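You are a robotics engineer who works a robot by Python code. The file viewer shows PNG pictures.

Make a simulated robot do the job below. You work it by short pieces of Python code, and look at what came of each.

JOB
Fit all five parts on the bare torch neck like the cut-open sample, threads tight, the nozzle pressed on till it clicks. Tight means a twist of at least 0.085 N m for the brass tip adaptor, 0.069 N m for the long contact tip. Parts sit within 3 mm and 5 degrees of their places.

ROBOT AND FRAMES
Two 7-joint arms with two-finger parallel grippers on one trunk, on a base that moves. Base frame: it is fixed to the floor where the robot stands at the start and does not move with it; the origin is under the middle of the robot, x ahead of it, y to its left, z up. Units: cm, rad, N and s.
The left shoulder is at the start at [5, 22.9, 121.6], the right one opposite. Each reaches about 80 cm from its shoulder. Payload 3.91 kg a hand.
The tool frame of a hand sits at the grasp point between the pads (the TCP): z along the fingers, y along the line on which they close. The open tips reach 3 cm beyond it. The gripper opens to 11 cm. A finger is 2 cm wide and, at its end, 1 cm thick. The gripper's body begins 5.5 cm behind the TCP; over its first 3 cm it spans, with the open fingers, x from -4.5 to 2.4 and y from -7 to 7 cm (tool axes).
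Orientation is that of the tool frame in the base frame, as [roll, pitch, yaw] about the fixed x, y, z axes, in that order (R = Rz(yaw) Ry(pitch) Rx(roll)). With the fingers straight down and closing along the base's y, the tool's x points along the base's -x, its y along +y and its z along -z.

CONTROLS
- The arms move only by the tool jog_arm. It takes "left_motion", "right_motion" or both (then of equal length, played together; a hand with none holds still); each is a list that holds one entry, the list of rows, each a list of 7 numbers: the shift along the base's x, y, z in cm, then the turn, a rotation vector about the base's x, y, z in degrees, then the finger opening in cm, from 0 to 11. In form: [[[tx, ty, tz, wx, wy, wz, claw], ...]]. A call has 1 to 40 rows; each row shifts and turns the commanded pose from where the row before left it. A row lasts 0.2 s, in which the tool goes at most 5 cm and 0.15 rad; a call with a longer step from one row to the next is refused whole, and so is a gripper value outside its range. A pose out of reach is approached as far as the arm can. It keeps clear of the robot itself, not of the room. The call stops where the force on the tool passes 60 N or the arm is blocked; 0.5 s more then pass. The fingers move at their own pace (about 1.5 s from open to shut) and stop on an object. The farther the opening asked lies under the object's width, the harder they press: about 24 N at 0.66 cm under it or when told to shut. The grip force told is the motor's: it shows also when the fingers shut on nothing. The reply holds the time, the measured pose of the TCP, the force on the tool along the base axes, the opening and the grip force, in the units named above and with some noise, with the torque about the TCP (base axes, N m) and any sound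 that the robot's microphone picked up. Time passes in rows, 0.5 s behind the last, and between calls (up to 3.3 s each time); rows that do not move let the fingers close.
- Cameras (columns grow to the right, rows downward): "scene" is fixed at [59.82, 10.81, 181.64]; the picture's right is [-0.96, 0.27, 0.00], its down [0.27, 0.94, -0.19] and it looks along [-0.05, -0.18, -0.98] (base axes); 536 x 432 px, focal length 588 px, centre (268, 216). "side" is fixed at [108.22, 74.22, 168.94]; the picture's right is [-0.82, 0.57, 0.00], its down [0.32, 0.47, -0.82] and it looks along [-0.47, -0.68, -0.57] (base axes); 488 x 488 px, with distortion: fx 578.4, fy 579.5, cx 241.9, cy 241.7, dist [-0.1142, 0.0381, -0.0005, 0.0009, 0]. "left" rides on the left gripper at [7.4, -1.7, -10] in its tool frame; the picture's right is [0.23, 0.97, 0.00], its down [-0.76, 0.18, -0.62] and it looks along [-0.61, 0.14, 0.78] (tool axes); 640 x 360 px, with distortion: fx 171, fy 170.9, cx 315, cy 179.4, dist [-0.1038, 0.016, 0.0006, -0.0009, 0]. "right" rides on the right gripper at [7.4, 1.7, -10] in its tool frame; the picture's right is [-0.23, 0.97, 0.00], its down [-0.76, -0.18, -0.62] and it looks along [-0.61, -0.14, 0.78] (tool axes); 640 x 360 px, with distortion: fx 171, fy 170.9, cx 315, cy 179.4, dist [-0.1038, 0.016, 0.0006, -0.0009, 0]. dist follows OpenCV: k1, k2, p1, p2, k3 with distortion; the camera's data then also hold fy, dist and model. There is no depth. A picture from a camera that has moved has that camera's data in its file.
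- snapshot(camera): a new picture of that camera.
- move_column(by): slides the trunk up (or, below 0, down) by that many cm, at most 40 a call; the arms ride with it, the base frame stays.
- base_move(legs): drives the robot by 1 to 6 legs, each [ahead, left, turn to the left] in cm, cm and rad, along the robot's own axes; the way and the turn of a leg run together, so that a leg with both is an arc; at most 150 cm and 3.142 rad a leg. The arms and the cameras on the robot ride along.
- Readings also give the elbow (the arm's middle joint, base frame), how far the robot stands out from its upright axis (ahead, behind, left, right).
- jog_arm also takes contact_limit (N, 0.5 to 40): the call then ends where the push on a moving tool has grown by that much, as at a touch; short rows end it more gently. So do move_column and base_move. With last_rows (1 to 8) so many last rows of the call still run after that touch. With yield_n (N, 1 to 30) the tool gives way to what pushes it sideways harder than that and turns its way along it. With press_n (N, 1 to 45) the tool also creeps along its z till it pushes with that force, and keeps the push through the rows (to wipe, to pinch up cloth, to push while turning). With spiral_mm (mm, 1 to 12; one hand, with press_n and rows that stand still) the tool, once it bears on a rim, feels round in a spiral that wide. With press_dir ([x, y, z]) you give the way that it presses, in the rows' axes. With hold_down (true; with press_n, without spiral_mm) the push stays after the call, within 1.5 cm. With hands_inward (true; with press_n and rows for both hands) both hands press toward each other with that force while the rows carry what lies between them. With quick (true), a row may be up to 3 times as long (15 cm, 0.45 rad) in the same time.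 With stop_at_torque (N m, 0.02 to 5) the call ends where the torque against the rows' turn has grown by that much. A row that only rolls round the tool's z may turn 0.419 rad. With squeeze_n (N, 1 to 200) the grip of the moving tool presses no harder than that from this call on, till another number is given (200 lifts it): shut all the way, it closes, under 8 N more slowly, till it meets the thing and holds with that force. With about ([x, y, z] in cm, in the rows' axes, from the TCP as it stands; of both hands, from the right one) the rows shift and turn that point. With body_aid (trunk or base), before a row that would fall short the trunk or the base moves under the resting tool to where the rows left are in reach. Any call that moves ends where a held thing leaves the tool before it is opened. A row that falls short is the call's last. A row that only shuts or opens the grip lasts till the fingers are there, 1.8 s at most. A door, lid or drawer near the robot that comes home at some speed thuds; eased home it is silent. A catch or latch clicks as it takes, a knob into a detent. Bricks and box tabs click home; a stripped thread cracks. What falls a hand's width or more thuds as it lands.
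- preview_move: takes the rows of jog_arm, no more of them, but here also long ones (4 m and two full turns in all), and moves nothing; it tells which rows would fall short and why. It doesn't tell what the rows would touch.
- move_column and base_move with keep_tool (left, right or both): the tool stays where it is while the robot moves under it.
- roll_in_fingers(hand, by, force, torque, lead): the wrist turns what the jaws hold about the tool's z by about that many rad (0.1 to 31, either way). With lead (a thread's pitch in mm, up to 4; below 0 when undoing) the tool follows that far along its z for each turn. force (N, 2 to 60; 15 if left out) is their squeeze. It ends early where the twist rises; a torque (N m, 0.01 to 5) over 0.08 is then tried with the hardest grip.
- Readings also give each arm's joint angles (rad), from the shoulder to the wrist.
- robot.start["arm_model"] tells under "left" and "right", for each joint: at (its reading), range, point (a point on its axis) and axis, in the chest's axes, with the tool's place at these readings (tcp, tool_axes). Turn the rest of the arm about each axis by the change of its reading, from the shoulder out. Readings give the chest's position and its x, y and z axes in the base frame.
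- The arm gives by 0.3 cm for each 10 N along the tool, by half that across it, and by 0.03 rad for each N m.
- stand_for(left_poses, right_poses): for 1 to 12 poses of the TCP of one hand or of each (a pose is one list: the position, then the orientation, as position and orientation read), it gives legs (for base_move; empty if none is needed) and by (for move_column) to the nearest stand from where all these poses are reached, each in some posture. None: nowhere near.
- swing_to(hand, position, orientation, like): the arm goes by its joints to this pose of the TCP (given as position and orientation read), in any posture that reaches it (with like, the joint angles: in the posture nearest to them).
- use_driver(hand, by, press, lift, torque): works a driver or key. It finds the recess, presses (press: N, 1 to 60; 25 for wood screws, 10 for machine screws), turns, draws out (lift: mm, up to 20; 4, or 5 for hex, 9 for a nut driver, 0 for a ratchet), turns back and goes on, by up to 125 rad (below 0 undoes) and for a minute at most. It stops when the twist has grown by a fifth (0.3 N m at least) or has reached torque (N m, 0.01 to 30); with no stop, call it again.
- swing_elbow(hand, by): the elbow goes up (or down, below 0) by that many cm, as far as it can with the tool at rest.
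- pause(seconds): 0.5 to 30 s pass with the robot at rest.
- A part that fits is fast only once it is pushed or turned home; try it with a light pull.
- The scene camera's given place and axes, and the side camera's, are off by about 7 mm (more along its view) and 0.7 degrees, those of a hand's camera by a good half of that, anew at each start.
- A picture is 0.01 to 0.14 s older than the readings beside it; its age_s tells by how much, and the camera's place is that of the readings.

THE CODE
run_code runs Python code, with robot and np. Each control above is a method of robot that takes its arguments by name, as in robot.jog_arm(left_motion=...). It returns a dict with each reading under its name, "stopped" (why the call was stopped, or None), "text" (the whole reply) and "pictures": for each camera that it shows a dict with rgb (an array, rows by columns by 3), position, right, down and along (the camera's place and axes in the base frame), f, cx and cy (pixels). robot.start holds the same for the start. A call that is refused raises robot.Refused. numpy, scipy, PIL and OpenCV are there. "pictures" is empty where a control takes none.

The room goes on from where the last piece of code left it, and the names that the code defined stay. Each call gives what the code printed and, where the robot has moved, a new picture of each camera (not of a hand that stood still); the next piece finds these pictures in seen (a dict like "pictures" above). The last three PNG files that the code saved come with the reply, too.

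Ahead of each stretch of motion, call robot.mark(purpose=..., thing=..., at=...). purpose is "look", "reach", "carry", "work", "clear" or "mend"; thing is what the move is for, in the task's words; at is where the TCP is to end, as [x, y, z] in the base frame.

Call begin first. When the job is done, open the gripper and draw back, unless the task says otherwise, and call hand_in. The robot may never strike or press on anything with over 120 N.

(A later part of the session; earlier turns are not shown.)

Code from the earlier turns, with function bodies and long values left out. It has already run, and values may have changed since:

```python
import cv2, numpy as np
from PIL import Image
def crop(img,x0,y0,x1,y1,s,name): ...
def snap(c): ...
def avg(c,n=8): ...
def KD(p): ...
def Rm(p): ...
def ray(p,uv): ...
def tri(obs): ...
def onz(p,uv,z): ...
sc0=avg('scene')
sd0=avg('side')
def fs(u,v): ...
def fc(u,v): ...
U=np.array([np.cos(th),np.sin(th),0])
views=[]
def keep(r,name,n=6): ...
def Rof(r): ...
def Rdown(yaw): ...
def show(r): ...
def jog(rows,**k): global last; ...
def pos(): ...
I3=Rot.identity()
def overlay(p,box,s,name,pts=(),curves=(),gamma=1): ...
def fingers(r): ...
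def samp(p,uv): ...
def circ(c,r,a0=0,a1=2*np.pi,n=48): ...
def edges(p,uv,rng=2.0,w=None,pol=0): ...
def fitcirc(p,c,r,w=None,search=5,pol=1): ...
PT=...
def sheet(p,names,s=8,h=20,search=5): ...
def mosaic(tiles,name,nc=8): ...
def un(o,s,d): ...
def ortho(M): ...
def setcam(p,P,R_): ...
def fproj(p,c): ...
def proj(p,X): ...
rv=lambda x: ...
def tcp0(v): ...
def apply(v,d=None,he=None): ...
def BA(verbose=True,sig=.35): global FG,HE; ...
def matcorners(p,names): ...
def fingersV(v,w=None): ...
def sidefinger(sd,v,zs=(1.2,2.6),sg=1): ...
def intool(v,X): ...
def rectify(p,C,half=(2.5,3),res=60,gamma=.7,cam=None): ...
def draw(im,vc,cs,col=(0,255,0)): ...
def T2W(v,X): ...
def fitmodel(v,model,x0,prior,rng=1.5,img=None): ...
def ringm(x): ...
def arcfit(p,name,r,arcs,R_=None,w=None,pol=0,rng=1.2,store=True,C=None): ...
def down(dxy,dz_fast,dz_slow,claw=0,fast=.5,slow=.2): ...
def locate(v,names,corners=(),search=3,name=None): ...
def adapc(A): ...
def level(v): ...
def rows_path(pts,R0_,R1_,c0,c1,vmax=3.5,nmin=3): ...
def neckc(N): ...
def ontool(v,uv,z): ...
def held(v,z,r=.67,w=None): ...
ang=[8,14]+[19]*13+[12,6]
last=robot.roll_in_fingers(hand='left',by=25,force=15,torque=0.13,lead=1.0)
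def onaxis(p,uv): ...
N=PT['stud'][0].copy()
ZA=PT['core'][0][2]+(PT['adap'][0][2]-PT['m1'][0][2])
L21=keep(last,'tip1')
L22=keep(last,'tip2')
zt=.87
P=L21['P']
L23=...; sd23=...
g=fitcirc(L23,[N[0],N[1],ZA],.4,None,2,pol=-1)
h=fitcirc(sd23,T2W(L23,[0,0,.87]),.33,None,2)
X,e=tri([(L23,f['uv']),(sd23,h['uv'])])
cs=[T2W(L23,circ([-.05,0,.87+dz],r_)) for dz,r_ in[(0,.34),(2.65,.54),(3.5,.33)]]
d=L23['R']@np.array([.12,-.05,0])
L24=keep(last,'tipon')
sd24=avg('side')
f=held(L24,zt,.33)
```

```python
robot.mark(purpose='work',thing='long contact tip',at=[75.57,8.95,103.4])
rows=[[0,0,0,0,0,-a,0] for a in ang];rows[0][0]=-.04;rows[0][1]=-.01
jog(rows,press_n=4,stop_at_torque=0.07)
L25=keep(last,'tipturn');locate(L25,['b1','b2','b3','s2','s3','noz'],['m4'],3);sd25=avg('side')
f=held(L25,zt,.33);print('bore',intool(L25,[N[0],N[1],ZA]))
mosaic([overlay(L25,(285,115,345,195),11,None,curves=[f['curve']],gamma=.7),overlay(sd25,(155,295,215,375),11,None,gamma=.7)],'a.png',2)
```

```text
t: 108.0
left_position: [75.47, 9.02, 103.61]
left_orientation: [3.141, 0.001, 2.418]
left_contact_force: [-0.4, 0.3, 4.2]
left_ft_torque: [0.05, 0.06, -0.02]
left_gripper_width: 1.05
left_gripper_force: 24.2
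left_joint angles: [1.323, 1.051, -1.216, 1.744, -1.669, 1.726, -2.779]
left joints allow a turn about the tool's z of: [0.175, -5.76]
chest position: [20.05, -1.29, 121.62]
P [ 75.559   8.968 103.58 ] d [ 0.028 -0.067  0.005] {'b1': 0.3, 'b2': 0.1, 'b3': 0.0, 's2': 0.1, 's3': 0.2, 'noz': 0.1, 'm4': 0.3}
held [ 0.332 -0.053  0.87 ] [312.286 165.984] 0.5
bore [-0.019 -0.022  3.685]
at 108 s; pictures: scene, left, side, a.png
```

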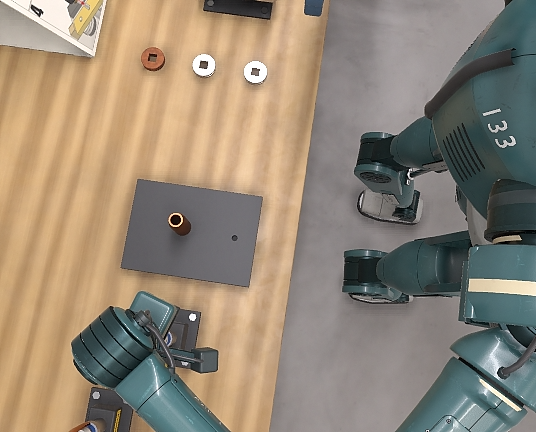

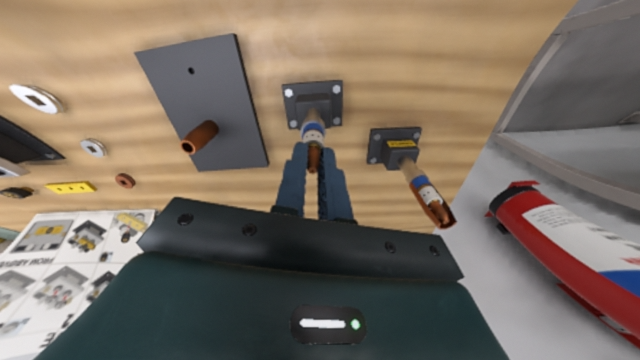

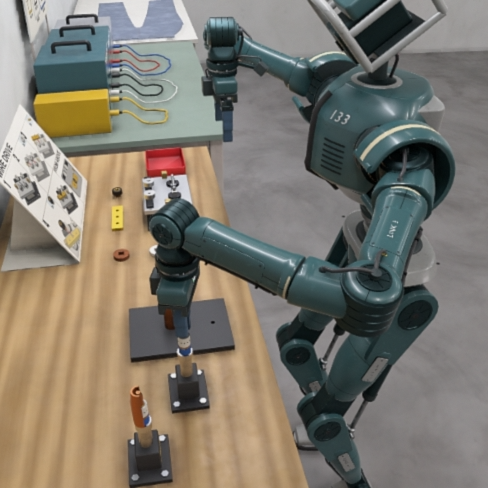

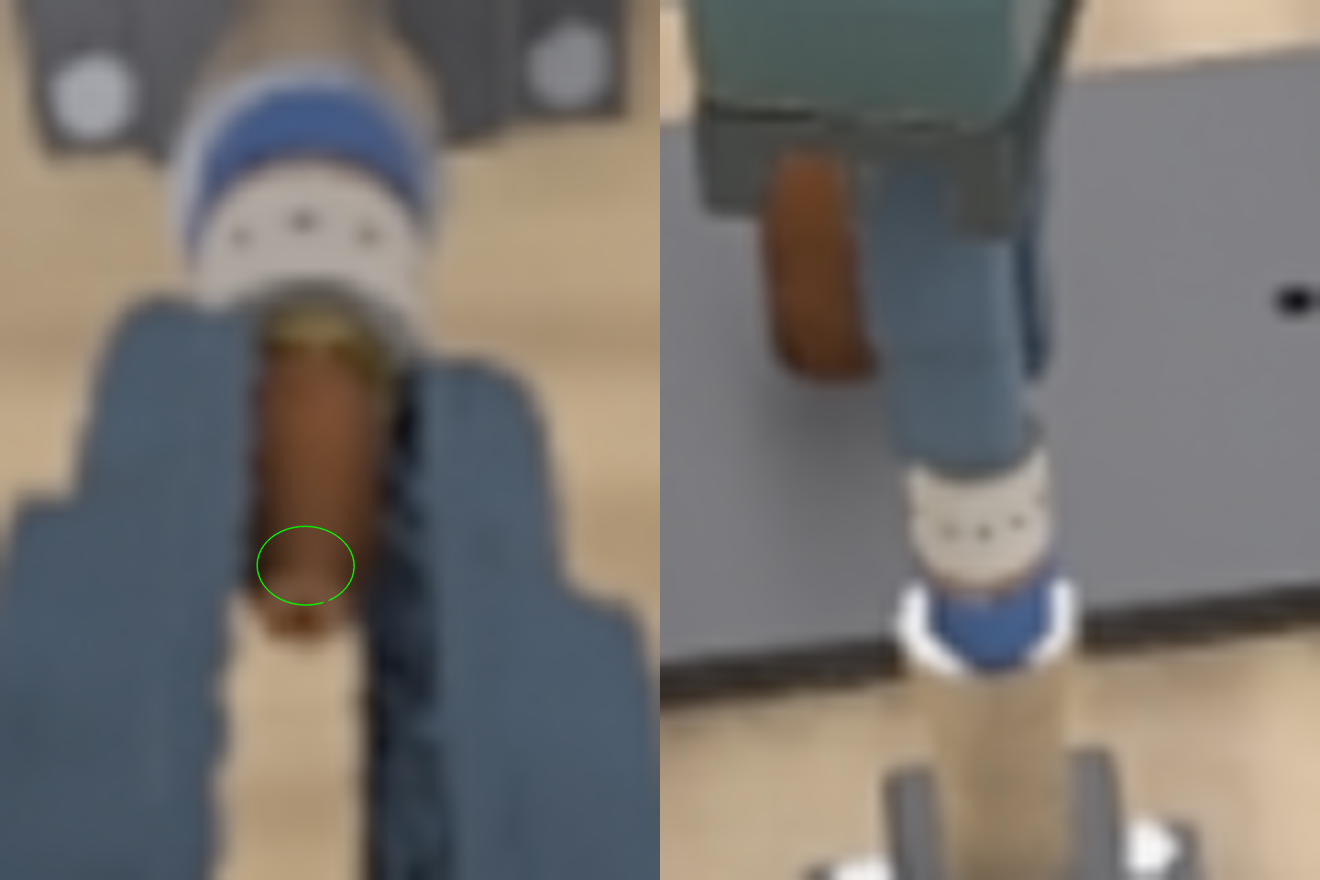

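```python
last=robot.roll_in_fingers(hand='left',by=22,force=15,torque=0.105,lead=1.0);show(last)
L26=keep(last,'tiptight');locate(L26,['b1','b2','b3','b4','s2','noz'],['m4'],3,'b.png');sd26=avg('side')
print('bore',intool(L26,[N[0],N[1],ZA]),last['left_elbow'])
cs=[circ([N[0],N[1],ZA+2.657],.34)]
mosaic([overlay(L26,(285,115,345,195),11,None,curves=[proj(L26,c) for c in cs],gamma=.7),overlay(sd26,(155,295,215,375),11,None,curves=[proj(sd0,c) for c in cs],gamma=.7)],'a.png',2)
```

```text
t: 151.6
left_position: [75.59, 8.89, 103.33]
left_orientation: [-3.14, 0.0, -0.867]
left_contact_force: [0.4, 0.5, -0.3]
left_mean force: [0.14, 0.16, 0.04]
left_ft_torque: [0.02, 0.0, 0.0]
left_gripper_width: 1.84
left_gripper_force: 0.0
left_joint angles: [1.108, 0.986, -0.925, 1.742, -1.784, 1.854, 0.199]
chest position: [20.09, -1.29, 121.62]
fingers rolled: 13.544
strokes: 8
stopped: the twist at the wrist rose to the torque asked for
P [ 75.567   8.889 103.369] d [-0.028 -0.057  0.037] {'b1': 0.1, 'b2': 0.3, 'b3': 0.2, 'b4': 0.2, 's2': 0.1, 'noz': 0.1, 'm4': 0.1}
bore [-0.045 -0.022  3.474] [60.06, 33.15, 114.32]
at 152 s; pictures: scene, left, side, b.png, a.png
```

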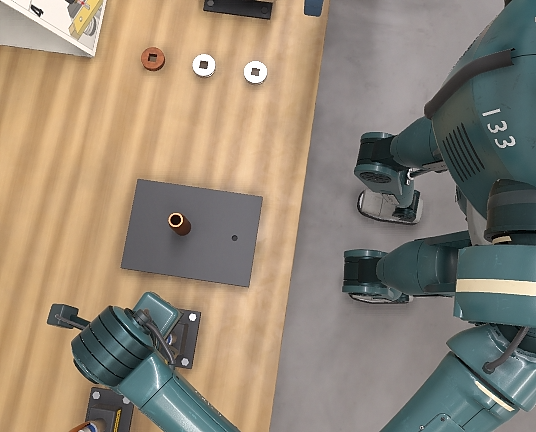

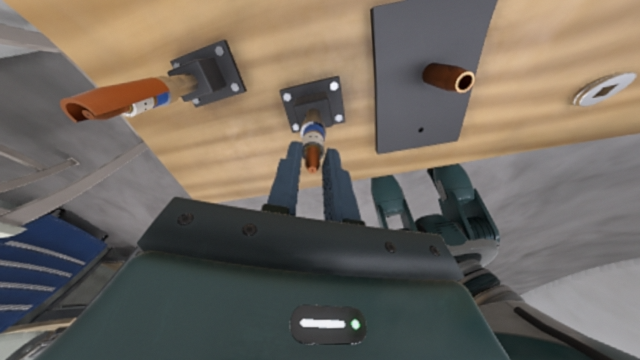

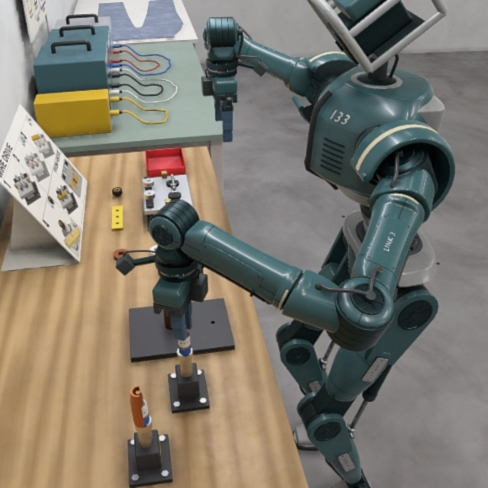

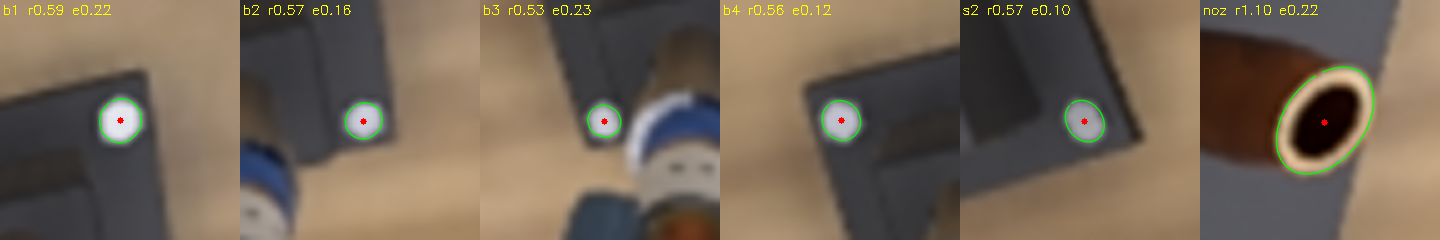

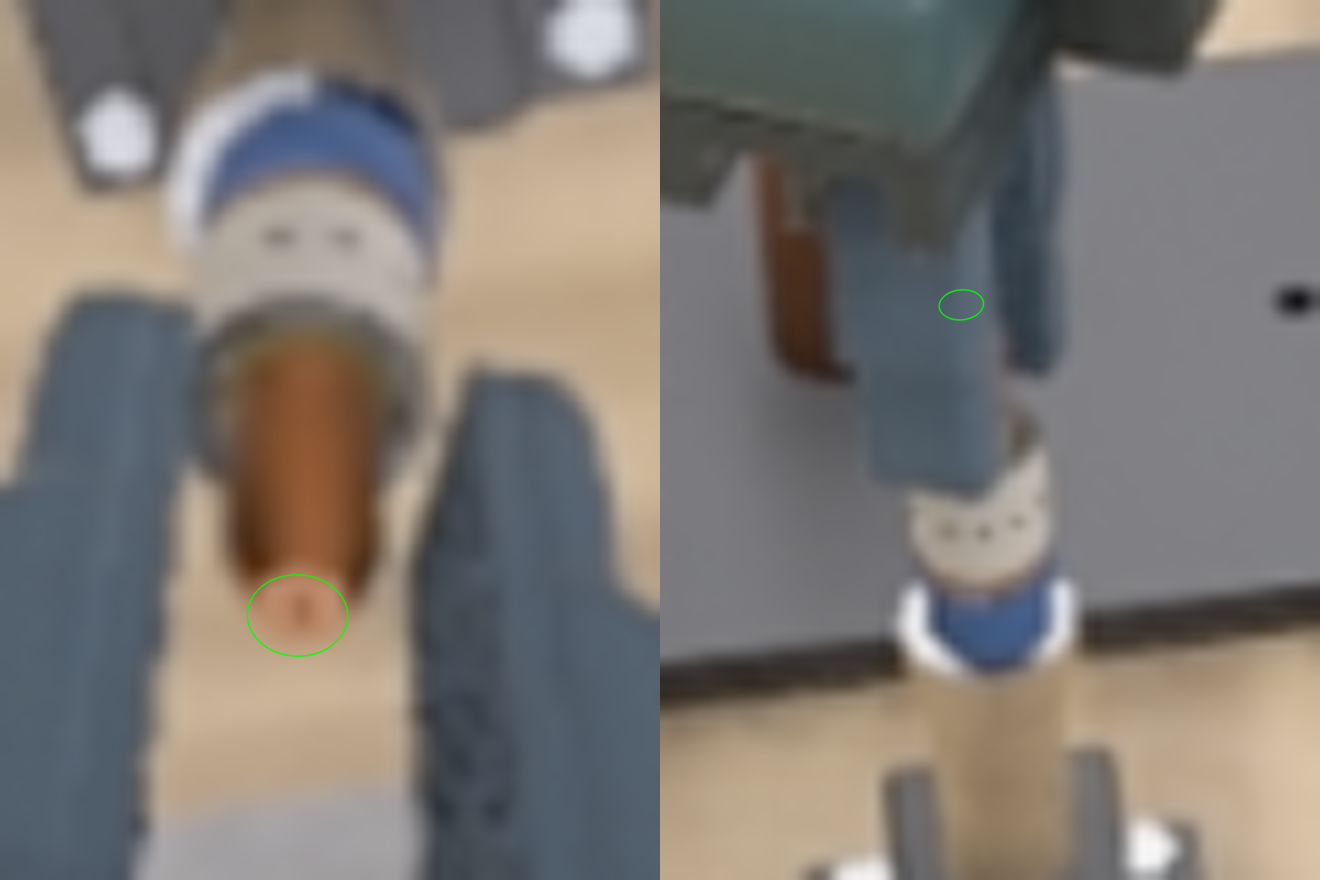

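```python
P=L26['P'];Z=PT['noz'][0].copy()
robot.mark(purpose='reach',thing='nozzle',at=[float(Z[0]),float(Z[1]),91.3])
jog(rows_path([P,P+[0,0,4.8],[Z[0]+1.5,Z[1]+4.5,106],[Z[0],Z[1],101],[Z[0],Z[1],91.3]],I3,I3,0,4.6,vmax=4.2))
L27=keep(last,'noz1');locate(L27,['b1','b4','noz','w2'],['m1','m4'],4,'b.png');sd27=avg('side')
f=fitcirc(L27,Z,.8,None,4,pol=-1);print(intool(L27,Z),intool(L27,onz(L27,f['uv'],Z[2])),f['r'],f['rms'],last['left_elbow'])
mosaic([overlay(L27,(280,135,345,215),11,None,curves=[f['curve']],gamma=.7),overlay(sd27,(150,295,215,375),11,None,curves=[proj(sd0,c) for c in cs],gamma=.7)],'a.png',2)
```

```text
t: 154.4
left_position: [69.99, -7.69, 91.44]
left_orientation: [-3.14, 0.002, -0.867]
left_contact_force: [0.9, 0.9, -0.3]
left_ft_torque: [-0.02, 0.04, 0.02]
left_gripper_width: 4.59
left_gripper_force: 0.0
left_joint angles: [1.18, 0.592, -1.382, 1.607, -1.894, 1.548, 0.545]
left joints allow a turn about the tool's z of: [3.491, -2.793]
chest position: [20.09, -1.29, 121.59]
noz none
P [69.925 -7.703 91.366] d [-0.055 -0.012  0.051] {'b1': 0.2, 'b4': 0.3, 'w2': 0.1, 'm1': 0.3, 'm4': 0.1}
[-0.064  0.022 -1.787] [-0.049  0.032 -1.787] 0.8230699670143571 0.22611004120227454 [63.33, 21.67, 111.63]
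at 154 s; pictures: scene, left, side, b.png, a.png
```

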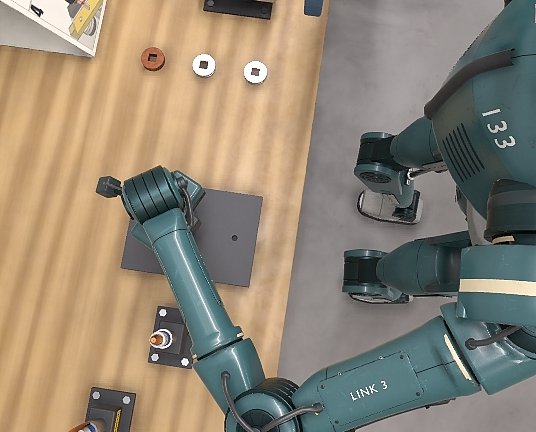

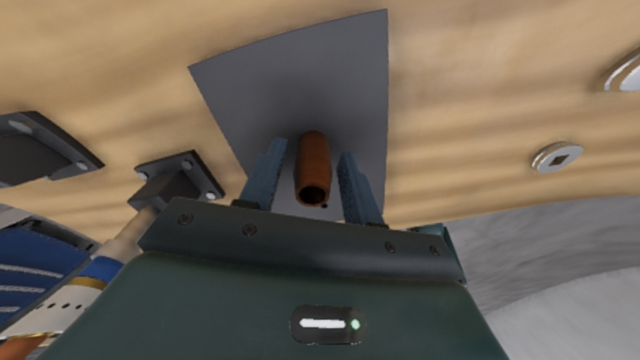

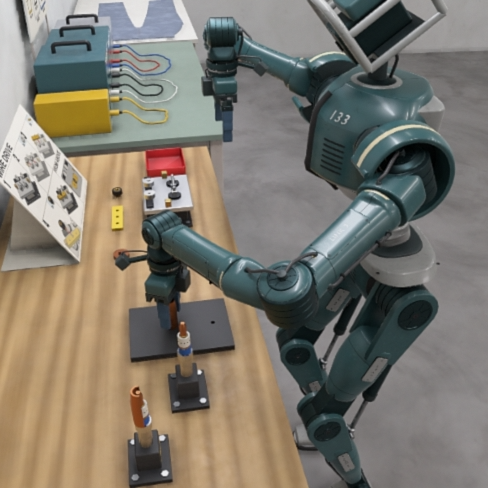

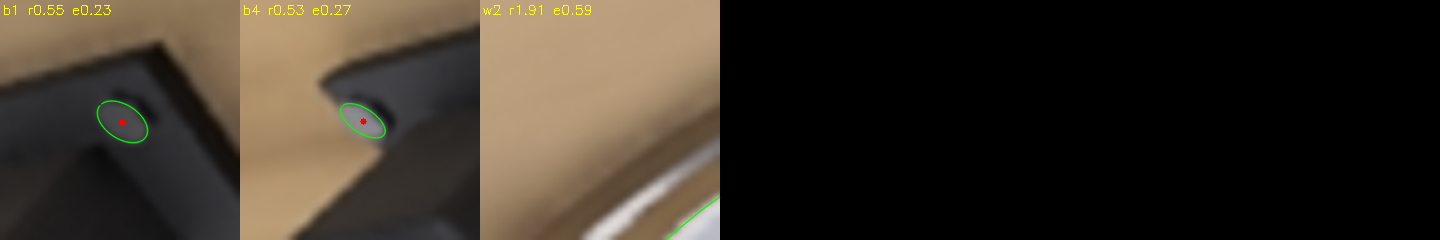

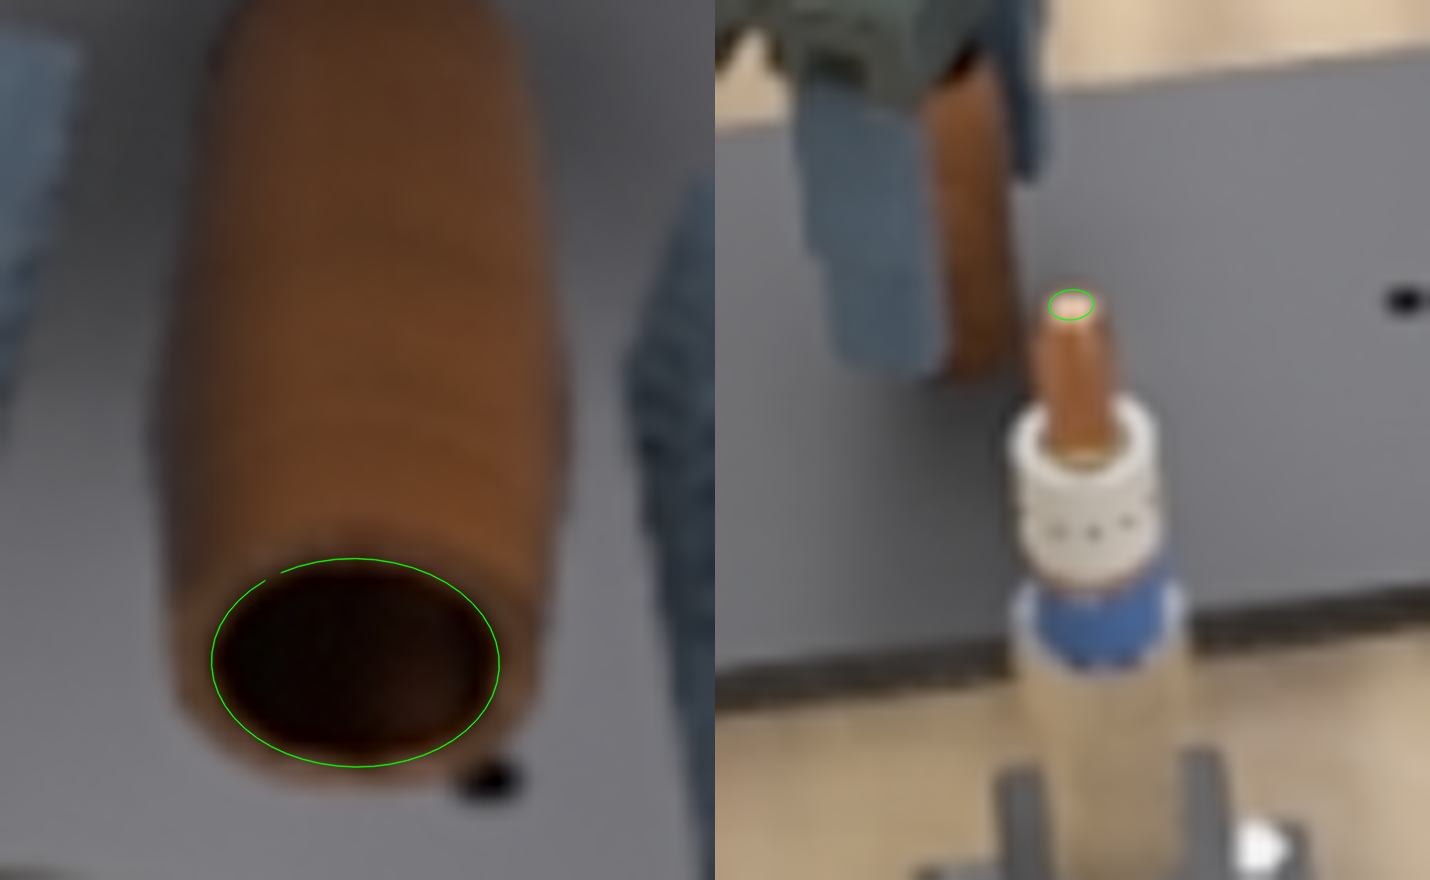

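```python
L27['obs'].pop('w2',None)
im,vc=rectify(L27,[N[0],N[1],98],(2,3.5),110)
for z in range(95,102):
    u,v=proj(vc,[N[0],N[1],z])[0];cv2.putText(im,'- %d'%z,(0,int(v)+4),0,.5,(0,255,0),1)
Image.fromarray(im).save('c.png')
P=L27['P'];rows=rows_path([P,P+[0,0,10],[N[0]-2.3,N[1]-6.5,109.8],[N[0],N[1],109.3]],I3,I3,0,0,vmax=4)
pv=robot.preview_move(left_motion=[rows]);print(pv['text'])
jog([[0,0,0,0,0,0,0]]*2)
L28=keep(last,'noz2');locate(L28,['b1','b4'],['m1','m4'],4);zt=L28['P'][2]-Z[2]
def heldn(v):
    f=fitcirc(v,T2W(v,[0,0,zt]),.8,None,3,pol=-1);print('held',ontool(v,f['uv'],zt),f['uv'],round(f['r'],3),round(f['rms'],2));return f
heldn(L28)
if 'every row' in pv['text'] and 2.4<last['left_gripper_width']<3.1:
    robot.mark(purpose='carry',thing='nozzle',at=[float(N[0]),float(N[1]),101.5])
    jog(rows)
    L29=keep(last,'nozneck');locate(L29,['b1','b2','b3','b4','s1','s2'],['m1','m3','m4'],4,'b.png');sd29=avg('side')
    f=heldn(L29);print(intool(L29,[N[0],N[1],102.5]),intool(L29,[N[0],N[1],97]))
    mosaic([overlay(L29,(275,100,355,215),8,None,curves=[f['curve']],gamma=.7),overlay(sd29,(140,265,220,380),8,None,gamma=.7)],'a.png',2)
```

```text
every row is in reach
t: 155.3
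left_position: [70.0, -7.71, 91.44]
left_orientation: [3.141, 0.002, -0.867]
left_contact_force: [0.6, 0.0, -0.4]
left_mean force: [-0.02, -0.15, 0.03]
left_ft_torque: [-0.02, -0.01, 0.04]
left_gripper_width: 2.76
left_gripper_force: 24.0
left_joint angles: [1.18, 0.592, -1.382, 1.607, -1.894, 1.548, 0.545]
left joints allow a turn about the tool's z of: [3.491, -2.793]
chest position: [20.09, -1.29, 121.59]
P [69.939 -7.707 91.385] d [-0.042  0.003  0.065] {'b1': 0.2, 'b4': 0.2, 'm1': 0.1, 'm4': 0.0}
held [-0.089  0.02  -1.768] [311.495 195.402] 0.818 0.25
t: 158.1
left_position: [75.5, 8.97, 109.33]
left_orientation: [3.141, 0.002, -0.867]
left_contact_force: [0.0, -0.4, -2.1]
left_ft_torque: [0.01, -0.02, 0.01]
left_gripper_width: 2.76
left_gripper_force: 23.6
left_joint angles: [1.475, 1.04, -1.236, 1.723, -1.581, 1.829, 0.229]
left joints allow a turn about the tool's z of: [3.142, -2.793]
chest position: [20.11, -1.36, 121.7]
no m1
no m3
no m4
P [ 75.523   8.975 109.312] d [ 0.001 -0.016  0.061] {'b1': 0.0, 'b2': 0.2, 'b3': 0.1, 'b4': 0.1, 's1': 0.3, 's2': 0.1}
held [-0.081  0.019 -1.768] [311.499 195.306] 0.81 0.17
[ 0.053 -0.005  6.812] [ 0.054 -0.004 12.312]
at 158 s; pictures: scene, left, side, c.png, b.png, a.png
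```

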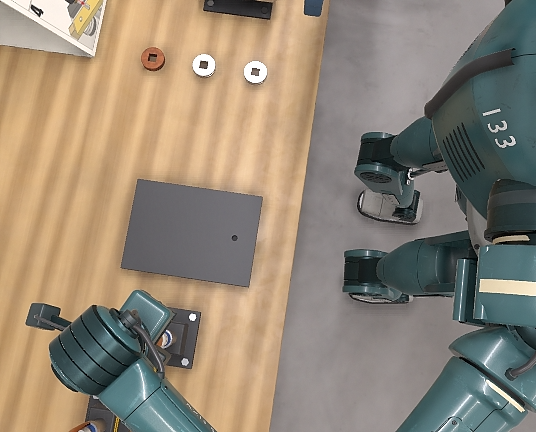

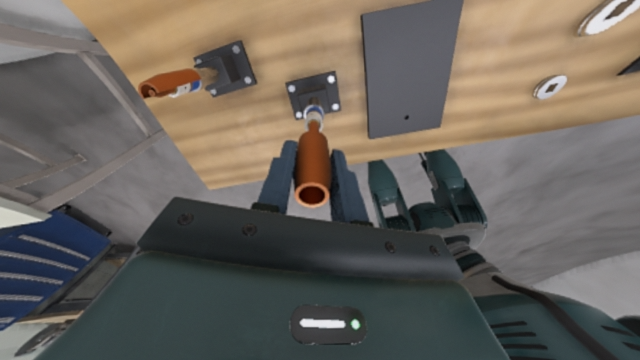

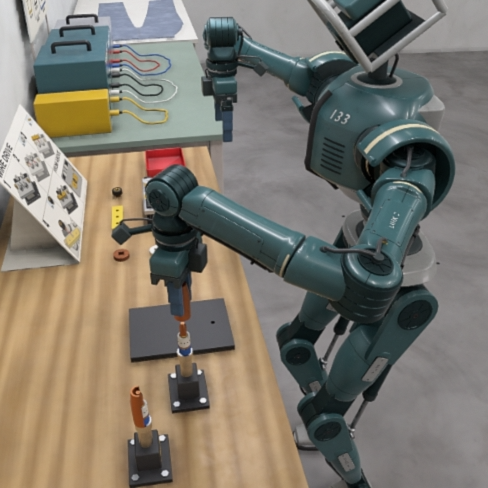

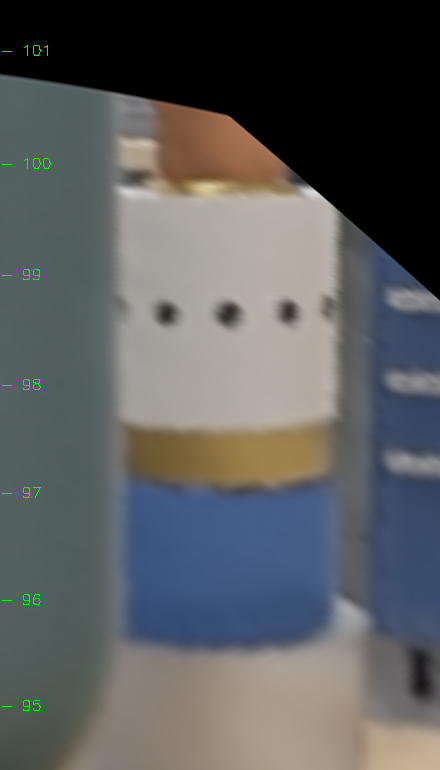

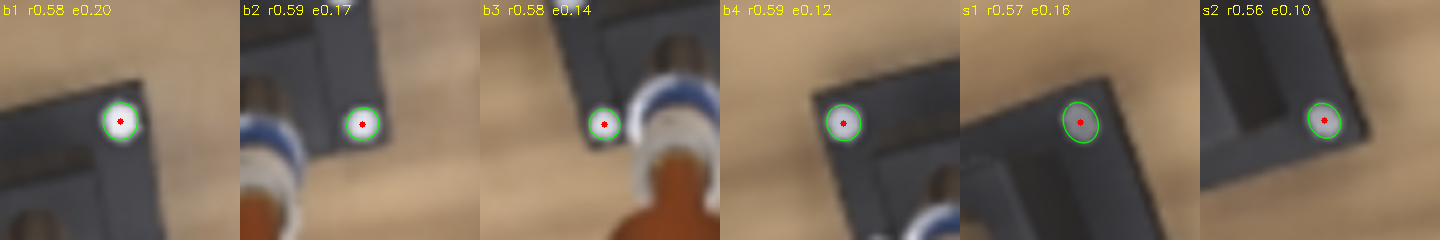

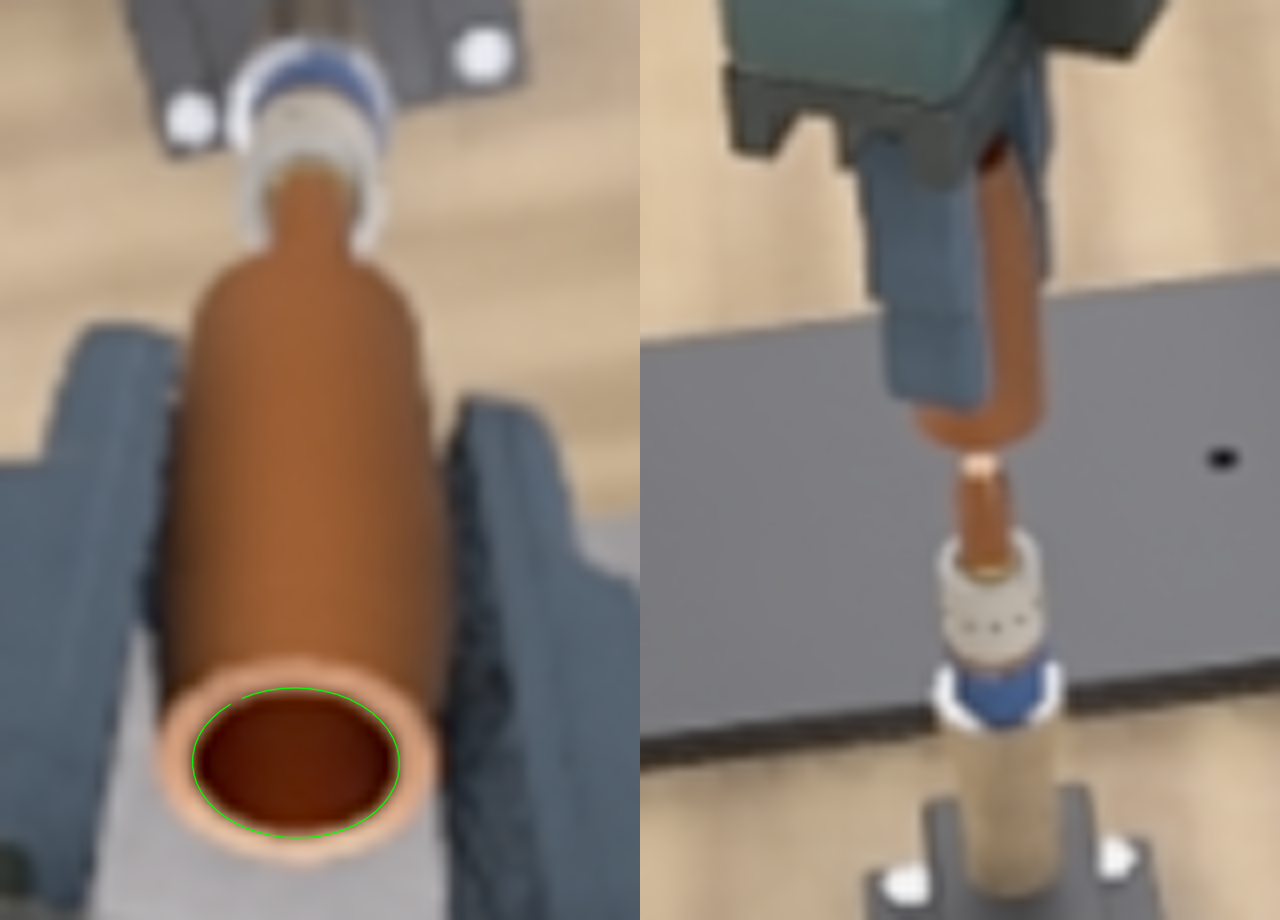

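```python
d=L29['R']@np.array([.12,-.015,0])
jog(down(d,3.9,4.2,slow=.25),contact_limit=5)
L30=keep(last,'nozon');locate(L30,['b1','b2','b4','s1','s2'],['m3'],3);sd30=avg('side')
f=heldn(L30);print(intool(L30,[N[0],N[1],97]))
mosaic([overlay(L30,(275,100,355,215),8,None,curves=[f['curve']],gamma=.7),overlay(sd30,(140,265,220,380),8,None,gamma=.7)],'a.png',2)
```

```text
t: 163.3
left_position: [75.57, 9.05, 102.14]
left_orientation: [-3.14, 0.002, -0.867]
left_contact_force: [0.6, -0.1, -2.6]
left_ft_torque: [-0.01, -0.01, 0.0]
left_gripper_width: 2.76
left_gripper_force: 24.0
left_joint angles: [1.337, 1.056, -1.285, 1.742, -1.672, 1.672, 0.222]
left joints allow a turn about the tool's z of: [3.142, -2.793]
chest position: [20.12, -1.35, 121.69]
stopped in row 23 (left hand): the force on the tool changed by as much as was asked; the commanded pose now lies on the row's line, as far along as the tool got
no m3
P [ 75.589   8.846 102.062] d [-0.022 -0.116  0.02 ] {'b1': 0.0, 'b2': 0.1, 'b4': 0.1, 's1': 0.1, 's2': 0.1}
held [-0.078  0.019 -1.768] [311.507 195.267] 0.808 0.2
[-0.087 -0.032  5.062]
at 163 s; pictures: scene, left, side, a.png
```

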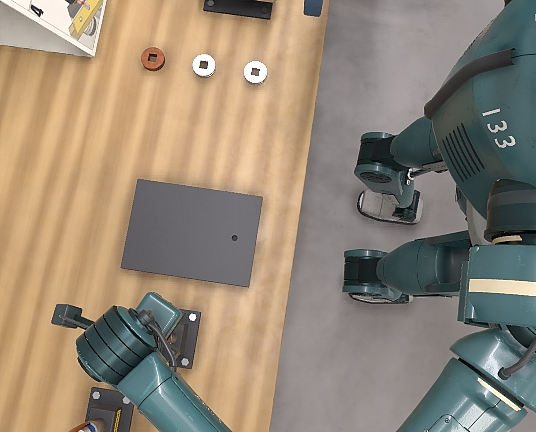

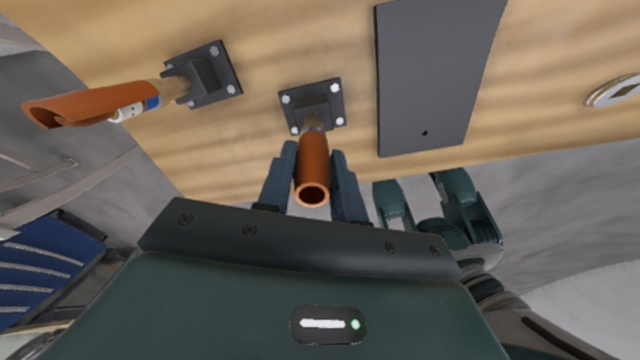

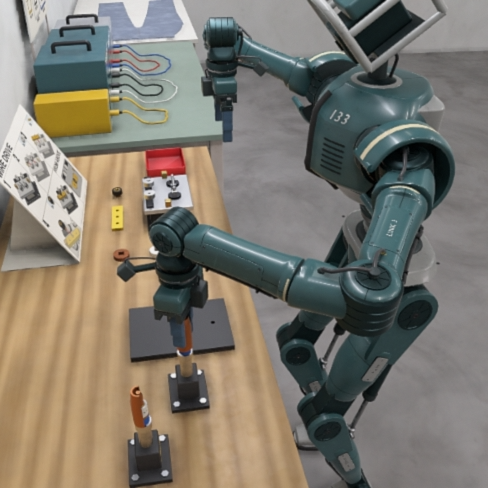

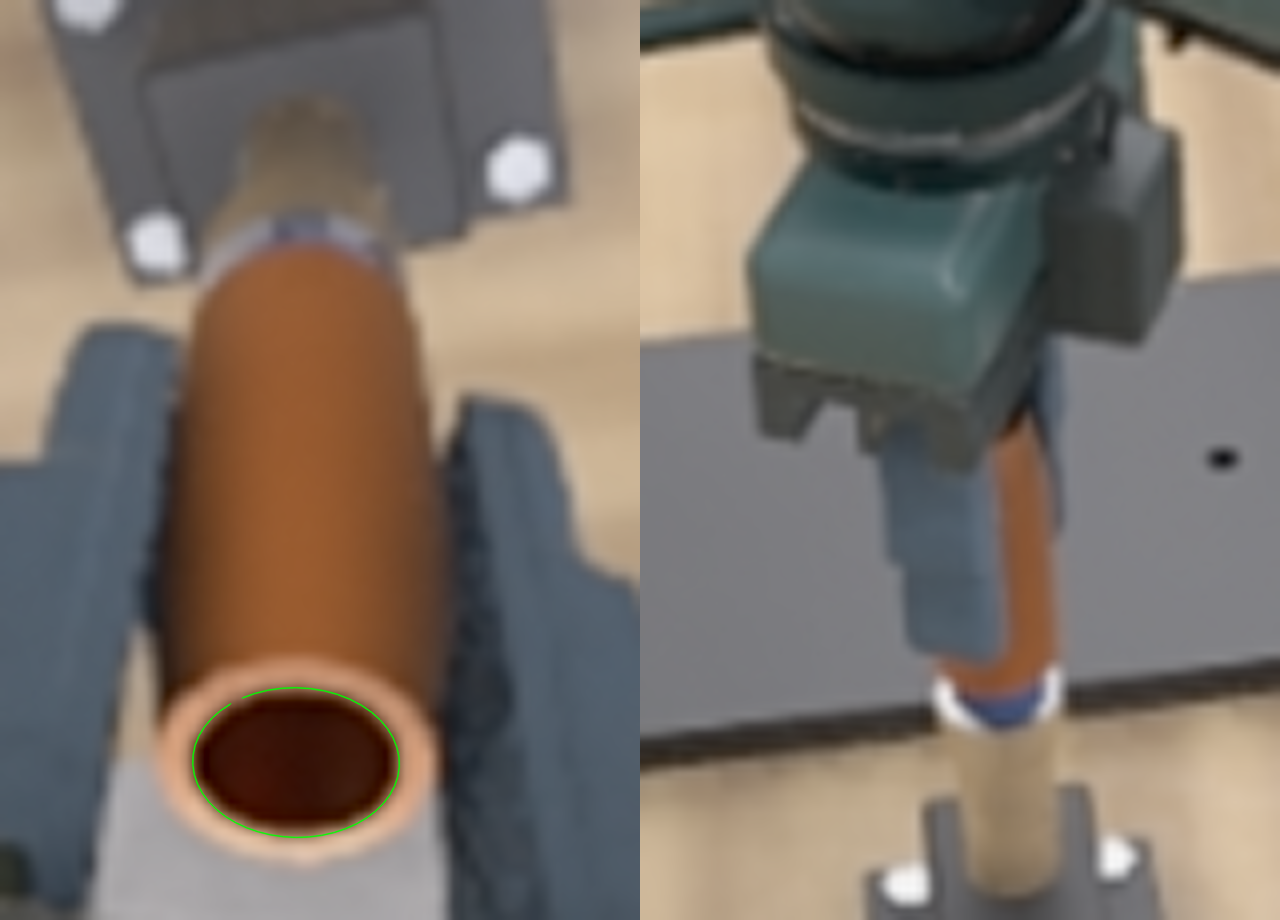

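```python
robot.mark(purpose='work',thing='nozzle',at=[75.58,8.86,101.05])
jog([[0,0,-.15,0,0,0,0]]*12,contact_limit=26)
L31=keep(last,'nozpress');locate(L31,['b1','b2','b4','s1','s2'],[],3);sd31=avg('side')
f=heldn(L31);print(intool(L31,[N[0],N[1],97]),onaxis(L31,f['uv']))
mosaic([overlay(L31,(275,100,355,215),8,None,curves=[f['curve']],gamma=.7),overlay(sd31,(140,265,220,380),8,None,gamma=.7)],'a.png',2)
```

```text
t: 166.1
left_position: [75.6, 8.98, 100.97]
left_orientation: [-3.138, -0.001, -0.867]
left_contact_force: [-0.6, 0.6, 12.2]
left_ft_torque: [0.1, 0.06, -0.01]
left_gripper_width: 2.76
left_gripper_force: 24.1
left_joint angles: [1.312, 1.056, -1.29, 1.738, -1.689, 1.644, 0.218]
left joints allow a turn about the tool's z of: [3.142, -2.793]
chest position: [20.06, -1.27, 121.69]
heard: snap
P [ 75.597   8.874 100.97 ] d [-0.036 -0.042  0.021] {'b1': 0.1, 'b2': 0.1, 'b4': 0.2, 's1': 0.2, 's2': 0.2}
held [-0.08   0.017 -1.768] [311.475 195.282] 0.807 0.2
[-0.082 -0.     3.97 ] [ 75.538   8.912 102.755]
at 166 s; pictures: scene, left, side, a.png
```

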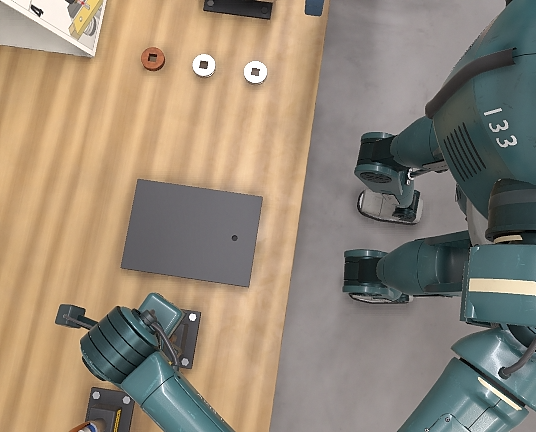

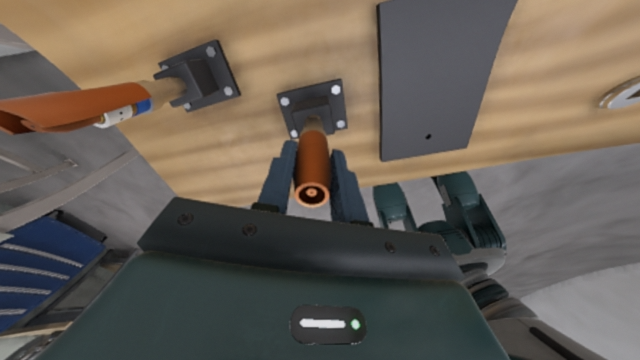

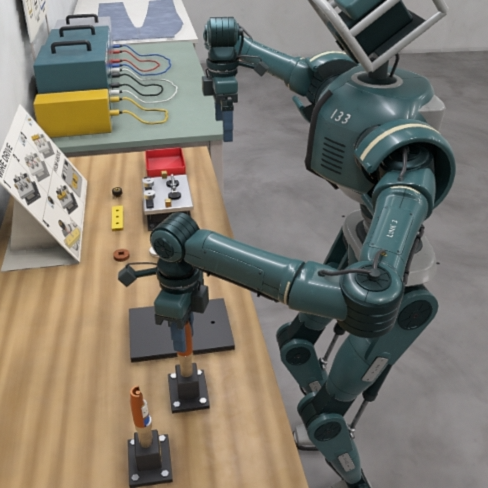

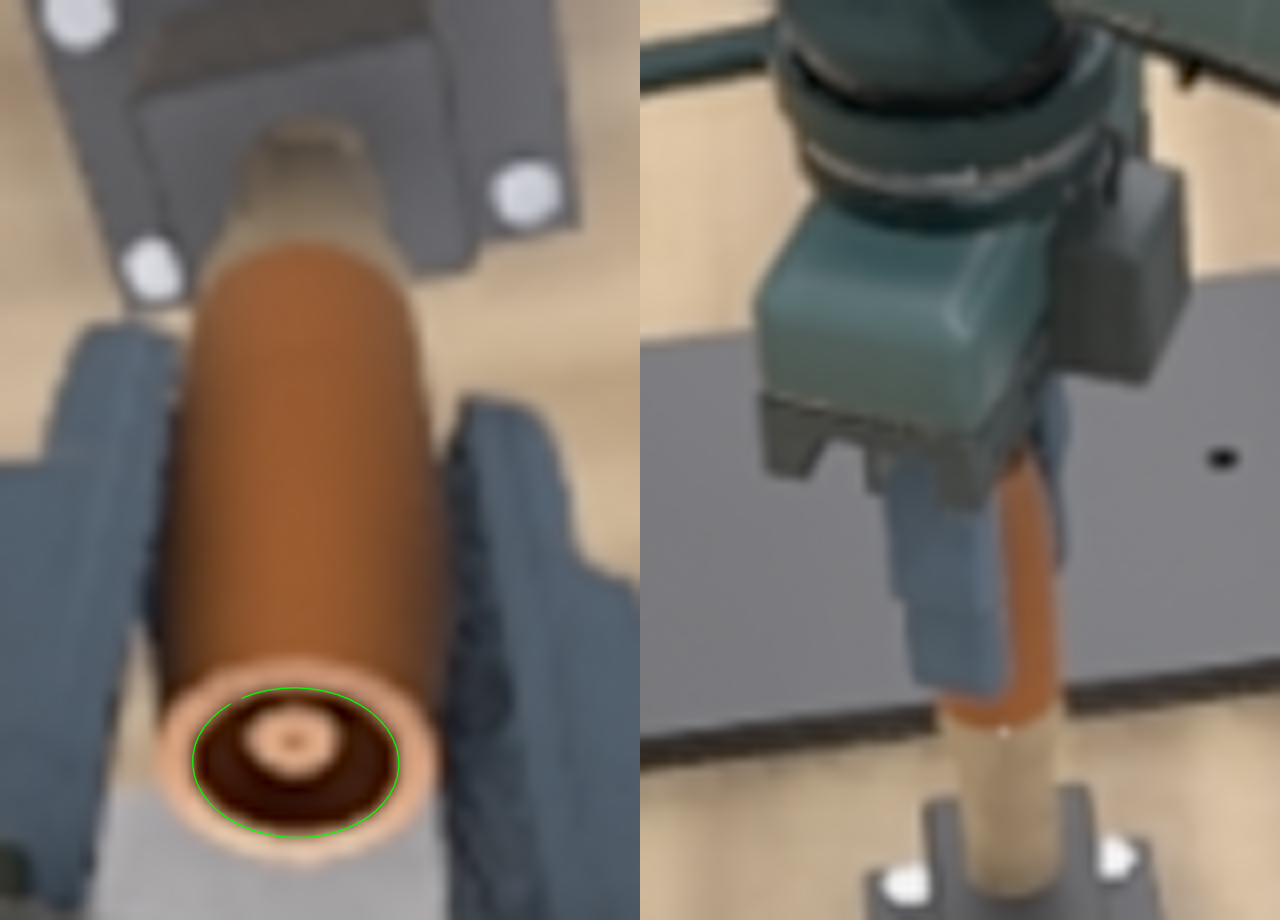

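```python
robot.mark(purpose='work',thing='nozzle',at=[75.59,8.87,101.05])
jog([[0,0,.17,0,0,0,0]]*4+[[0,0,0,0,0,0,0]]*3)
L32=keep(last,'nozpull');locate(L32,['b1','b2','b4','s1','s2'],[],3)
f=heldn(L32);print(onaxis(L32,f['uv']))
```

```text
t: 167.5
left_position: [75.61, 8.98, 100.97]
left_orientation: [-3.138, 0.0, -0.867]
left_contact_force: [-0.6, -0.4, -0.5]
left_mean force: [-0.65, 0.16, -0.28]
left_ft_torque: [-0.01, -0.03, 0.01]
left_gripper_width: 2.76
left_gripper_force: 23.6
left_joint angles: [1.314, 1.056, -1.29, 1.742, -1.688, 1.646, 0.22]
left joints allow a turn about the tool's z of: [3.142, -2.793]
chest position: [20.05, -1.38, 121.88]
P [ 75.599   8.874 100.961] d [-0.052 -0.045  0.011] {'b1': 0.1, 'b2': 0.1, 'b4': 0.1, 's1': 0.1, 's2': 0.2}
held [-0.08   0.017 -1.768] [311.476 195.292] 0.807 0.19
[ 75.54    8.914 102.742]
at 168 s; pictures: scene, side
```

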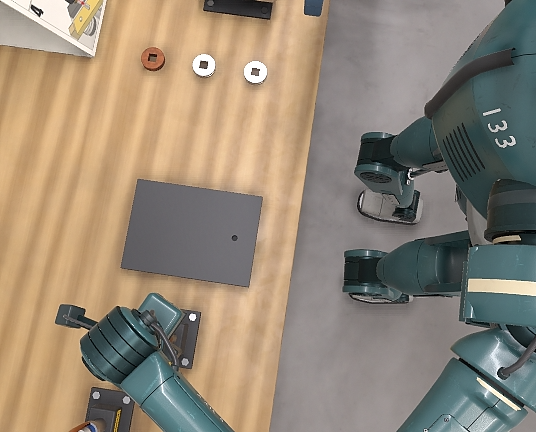

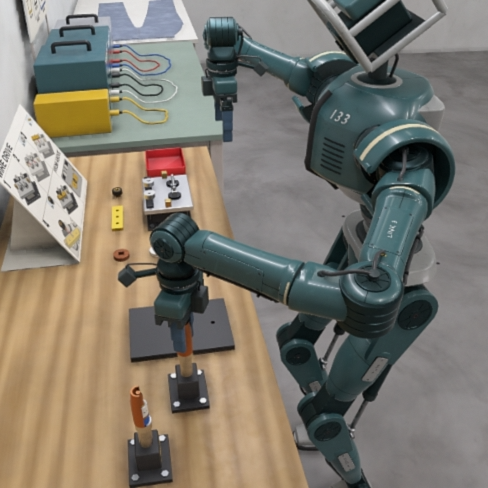

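```python
jog([[0,0,.1,0,0,0,0]]*2+[[0,0,0,0,0,0,0]]*3)
L33=keep(last,'nozpull2');locate(L33,['b1','b2','b4','s1','s2'],[],3)
f=heldn(L33);print(onaxis(L33,f['uv']))
mosaic([overlay(v,(275,100,355,215),8,None,gamma=.7) for v in(L31,L33)],'a.png',2)
```

```text
t: 168.6
left_position: [75.62, 8.99, 100.97]
left_orientation: [-3.14, 0.0, -0.867]
left_contact_force: [-1.3, -0.8, -5.7]
left_mean force: [-0.68, -0.66, -5.49]
left_ft_torque: [0.01, -0.06, 0.0]
left_gripper_width: 2.76
left_gripper_force: 24.2
left_joint angles: [1.314, 1.056, -1.29, 1.742, -1.688, 1.648, 0.22]
left joints allow a turn about the tool's z of: [3.142, -2.793]
chest position: [20.09, -1.38, 121.88]
P [ 75.6     8.885 100.956] d [ 0.046 -0.066  0.048] {'b1': 0.0, 'b2': 0.1, 'b4': 0.1, 's1': 0.2, 's2': 0.1}
held [-0.08   0.017 -1.768] [311.48  195.287] 0.807 0.18
[ 75.547   8.923 102.743]
at 169 s; pictures: scene, side, a.png
```

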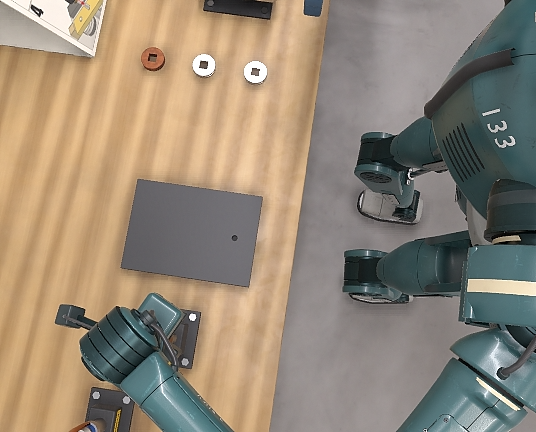

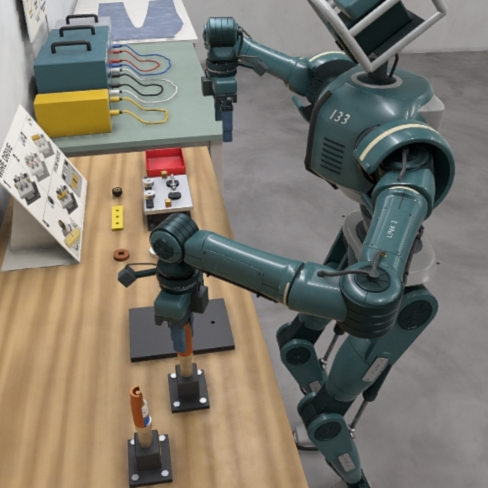

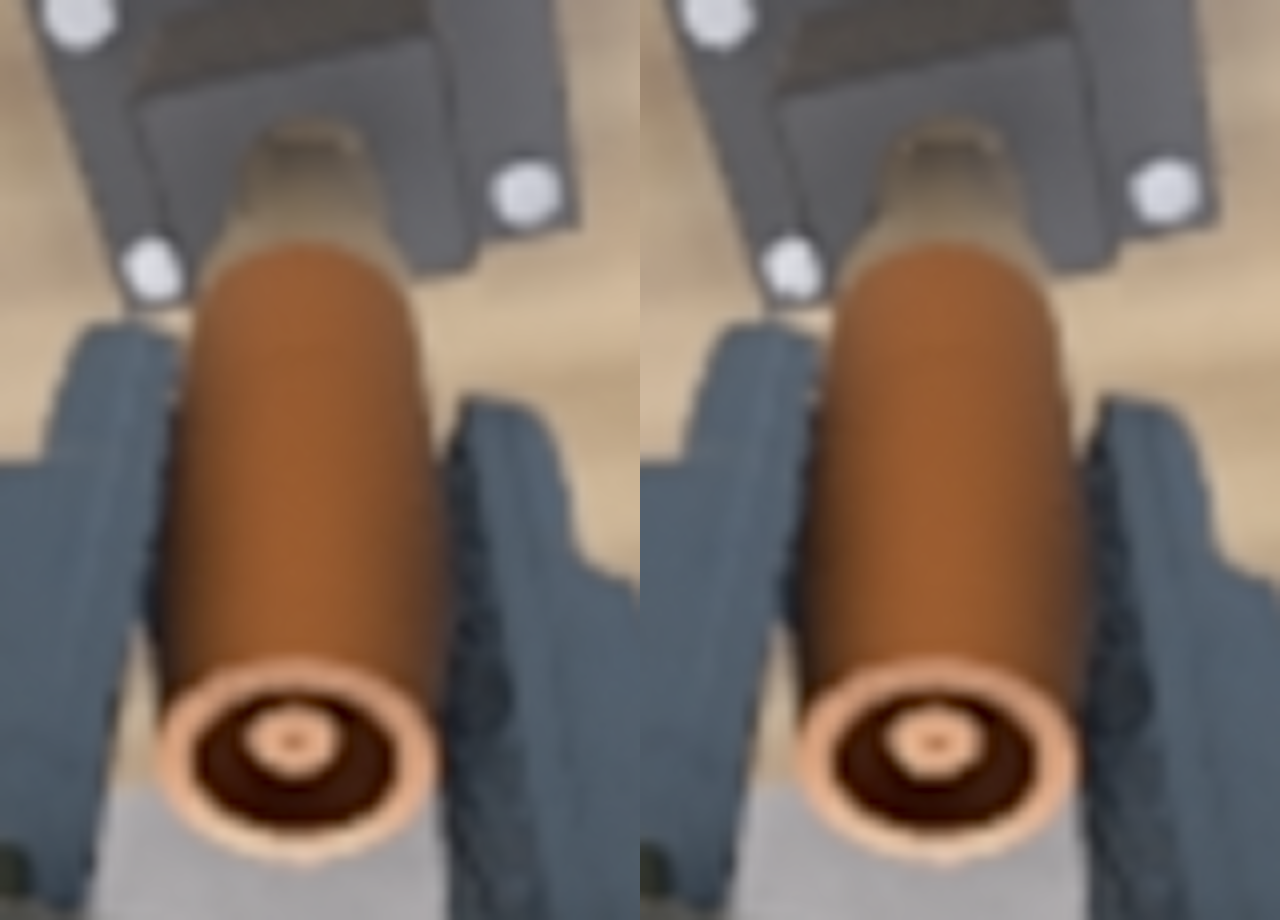

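```python
P=L33['P'];E=P+[0,0,12]-8*U
robot.mark(purpose='clear',thing='nozzle',at=[float(x) for x in E])
jog([[0,0,0,0,0,0,6]]+rows_path([P,P+[0,0,9],E],I3,I3,6,8,vmax=4))
sdF=avg('side');scF=avg('scene')
SM=(PT['s1'][0]+PT['s3'][0])/2;zc=PT['collar'][0][2]
t=[]
for C in(N,SM):
    t.append(draw(*rectify(sdF,[C[0],C[1],98.5],(3,5),80,cam=sd0),[circ([C[0],C[1],102.78],1.09),circ([C[0],C[1],zc-.05],1.41)]))
mosaic(t,'a.png',2)
Image.fromarray(np.hstack([np.clip(np.abs(sdF['rgbf']-sd0['rgbf'])*3,0,255).astype(np.uint8)[:432],np.clip(np.abs(scF['rgbf']-sc0['rgbf'])*3,0,255).astype(np.uint8)])).save('b.png')
```

```text
t: 171.9
left_position: [68.42, 12.13, 113.16]
left_orientation: [-3.14, 0.0, -0.867]
left_contact_force: [0.3, -0.1, 0.6]
left_ft_torque: [0.0, -0.01, 0.02]
left_gripper_width: 7.99
left_gripper_force: 0.1
left_joint angles: [1.496, 1.206, -1.124, 2.005, -1.433, 1.923, 0.375]
left joints allow a turn about the tool's z of: [3.316, -2.618]
chest position: [20.06, -1.38, 121.88]
at 172 s; pictures: scene, left, side, a.png, b.png
```

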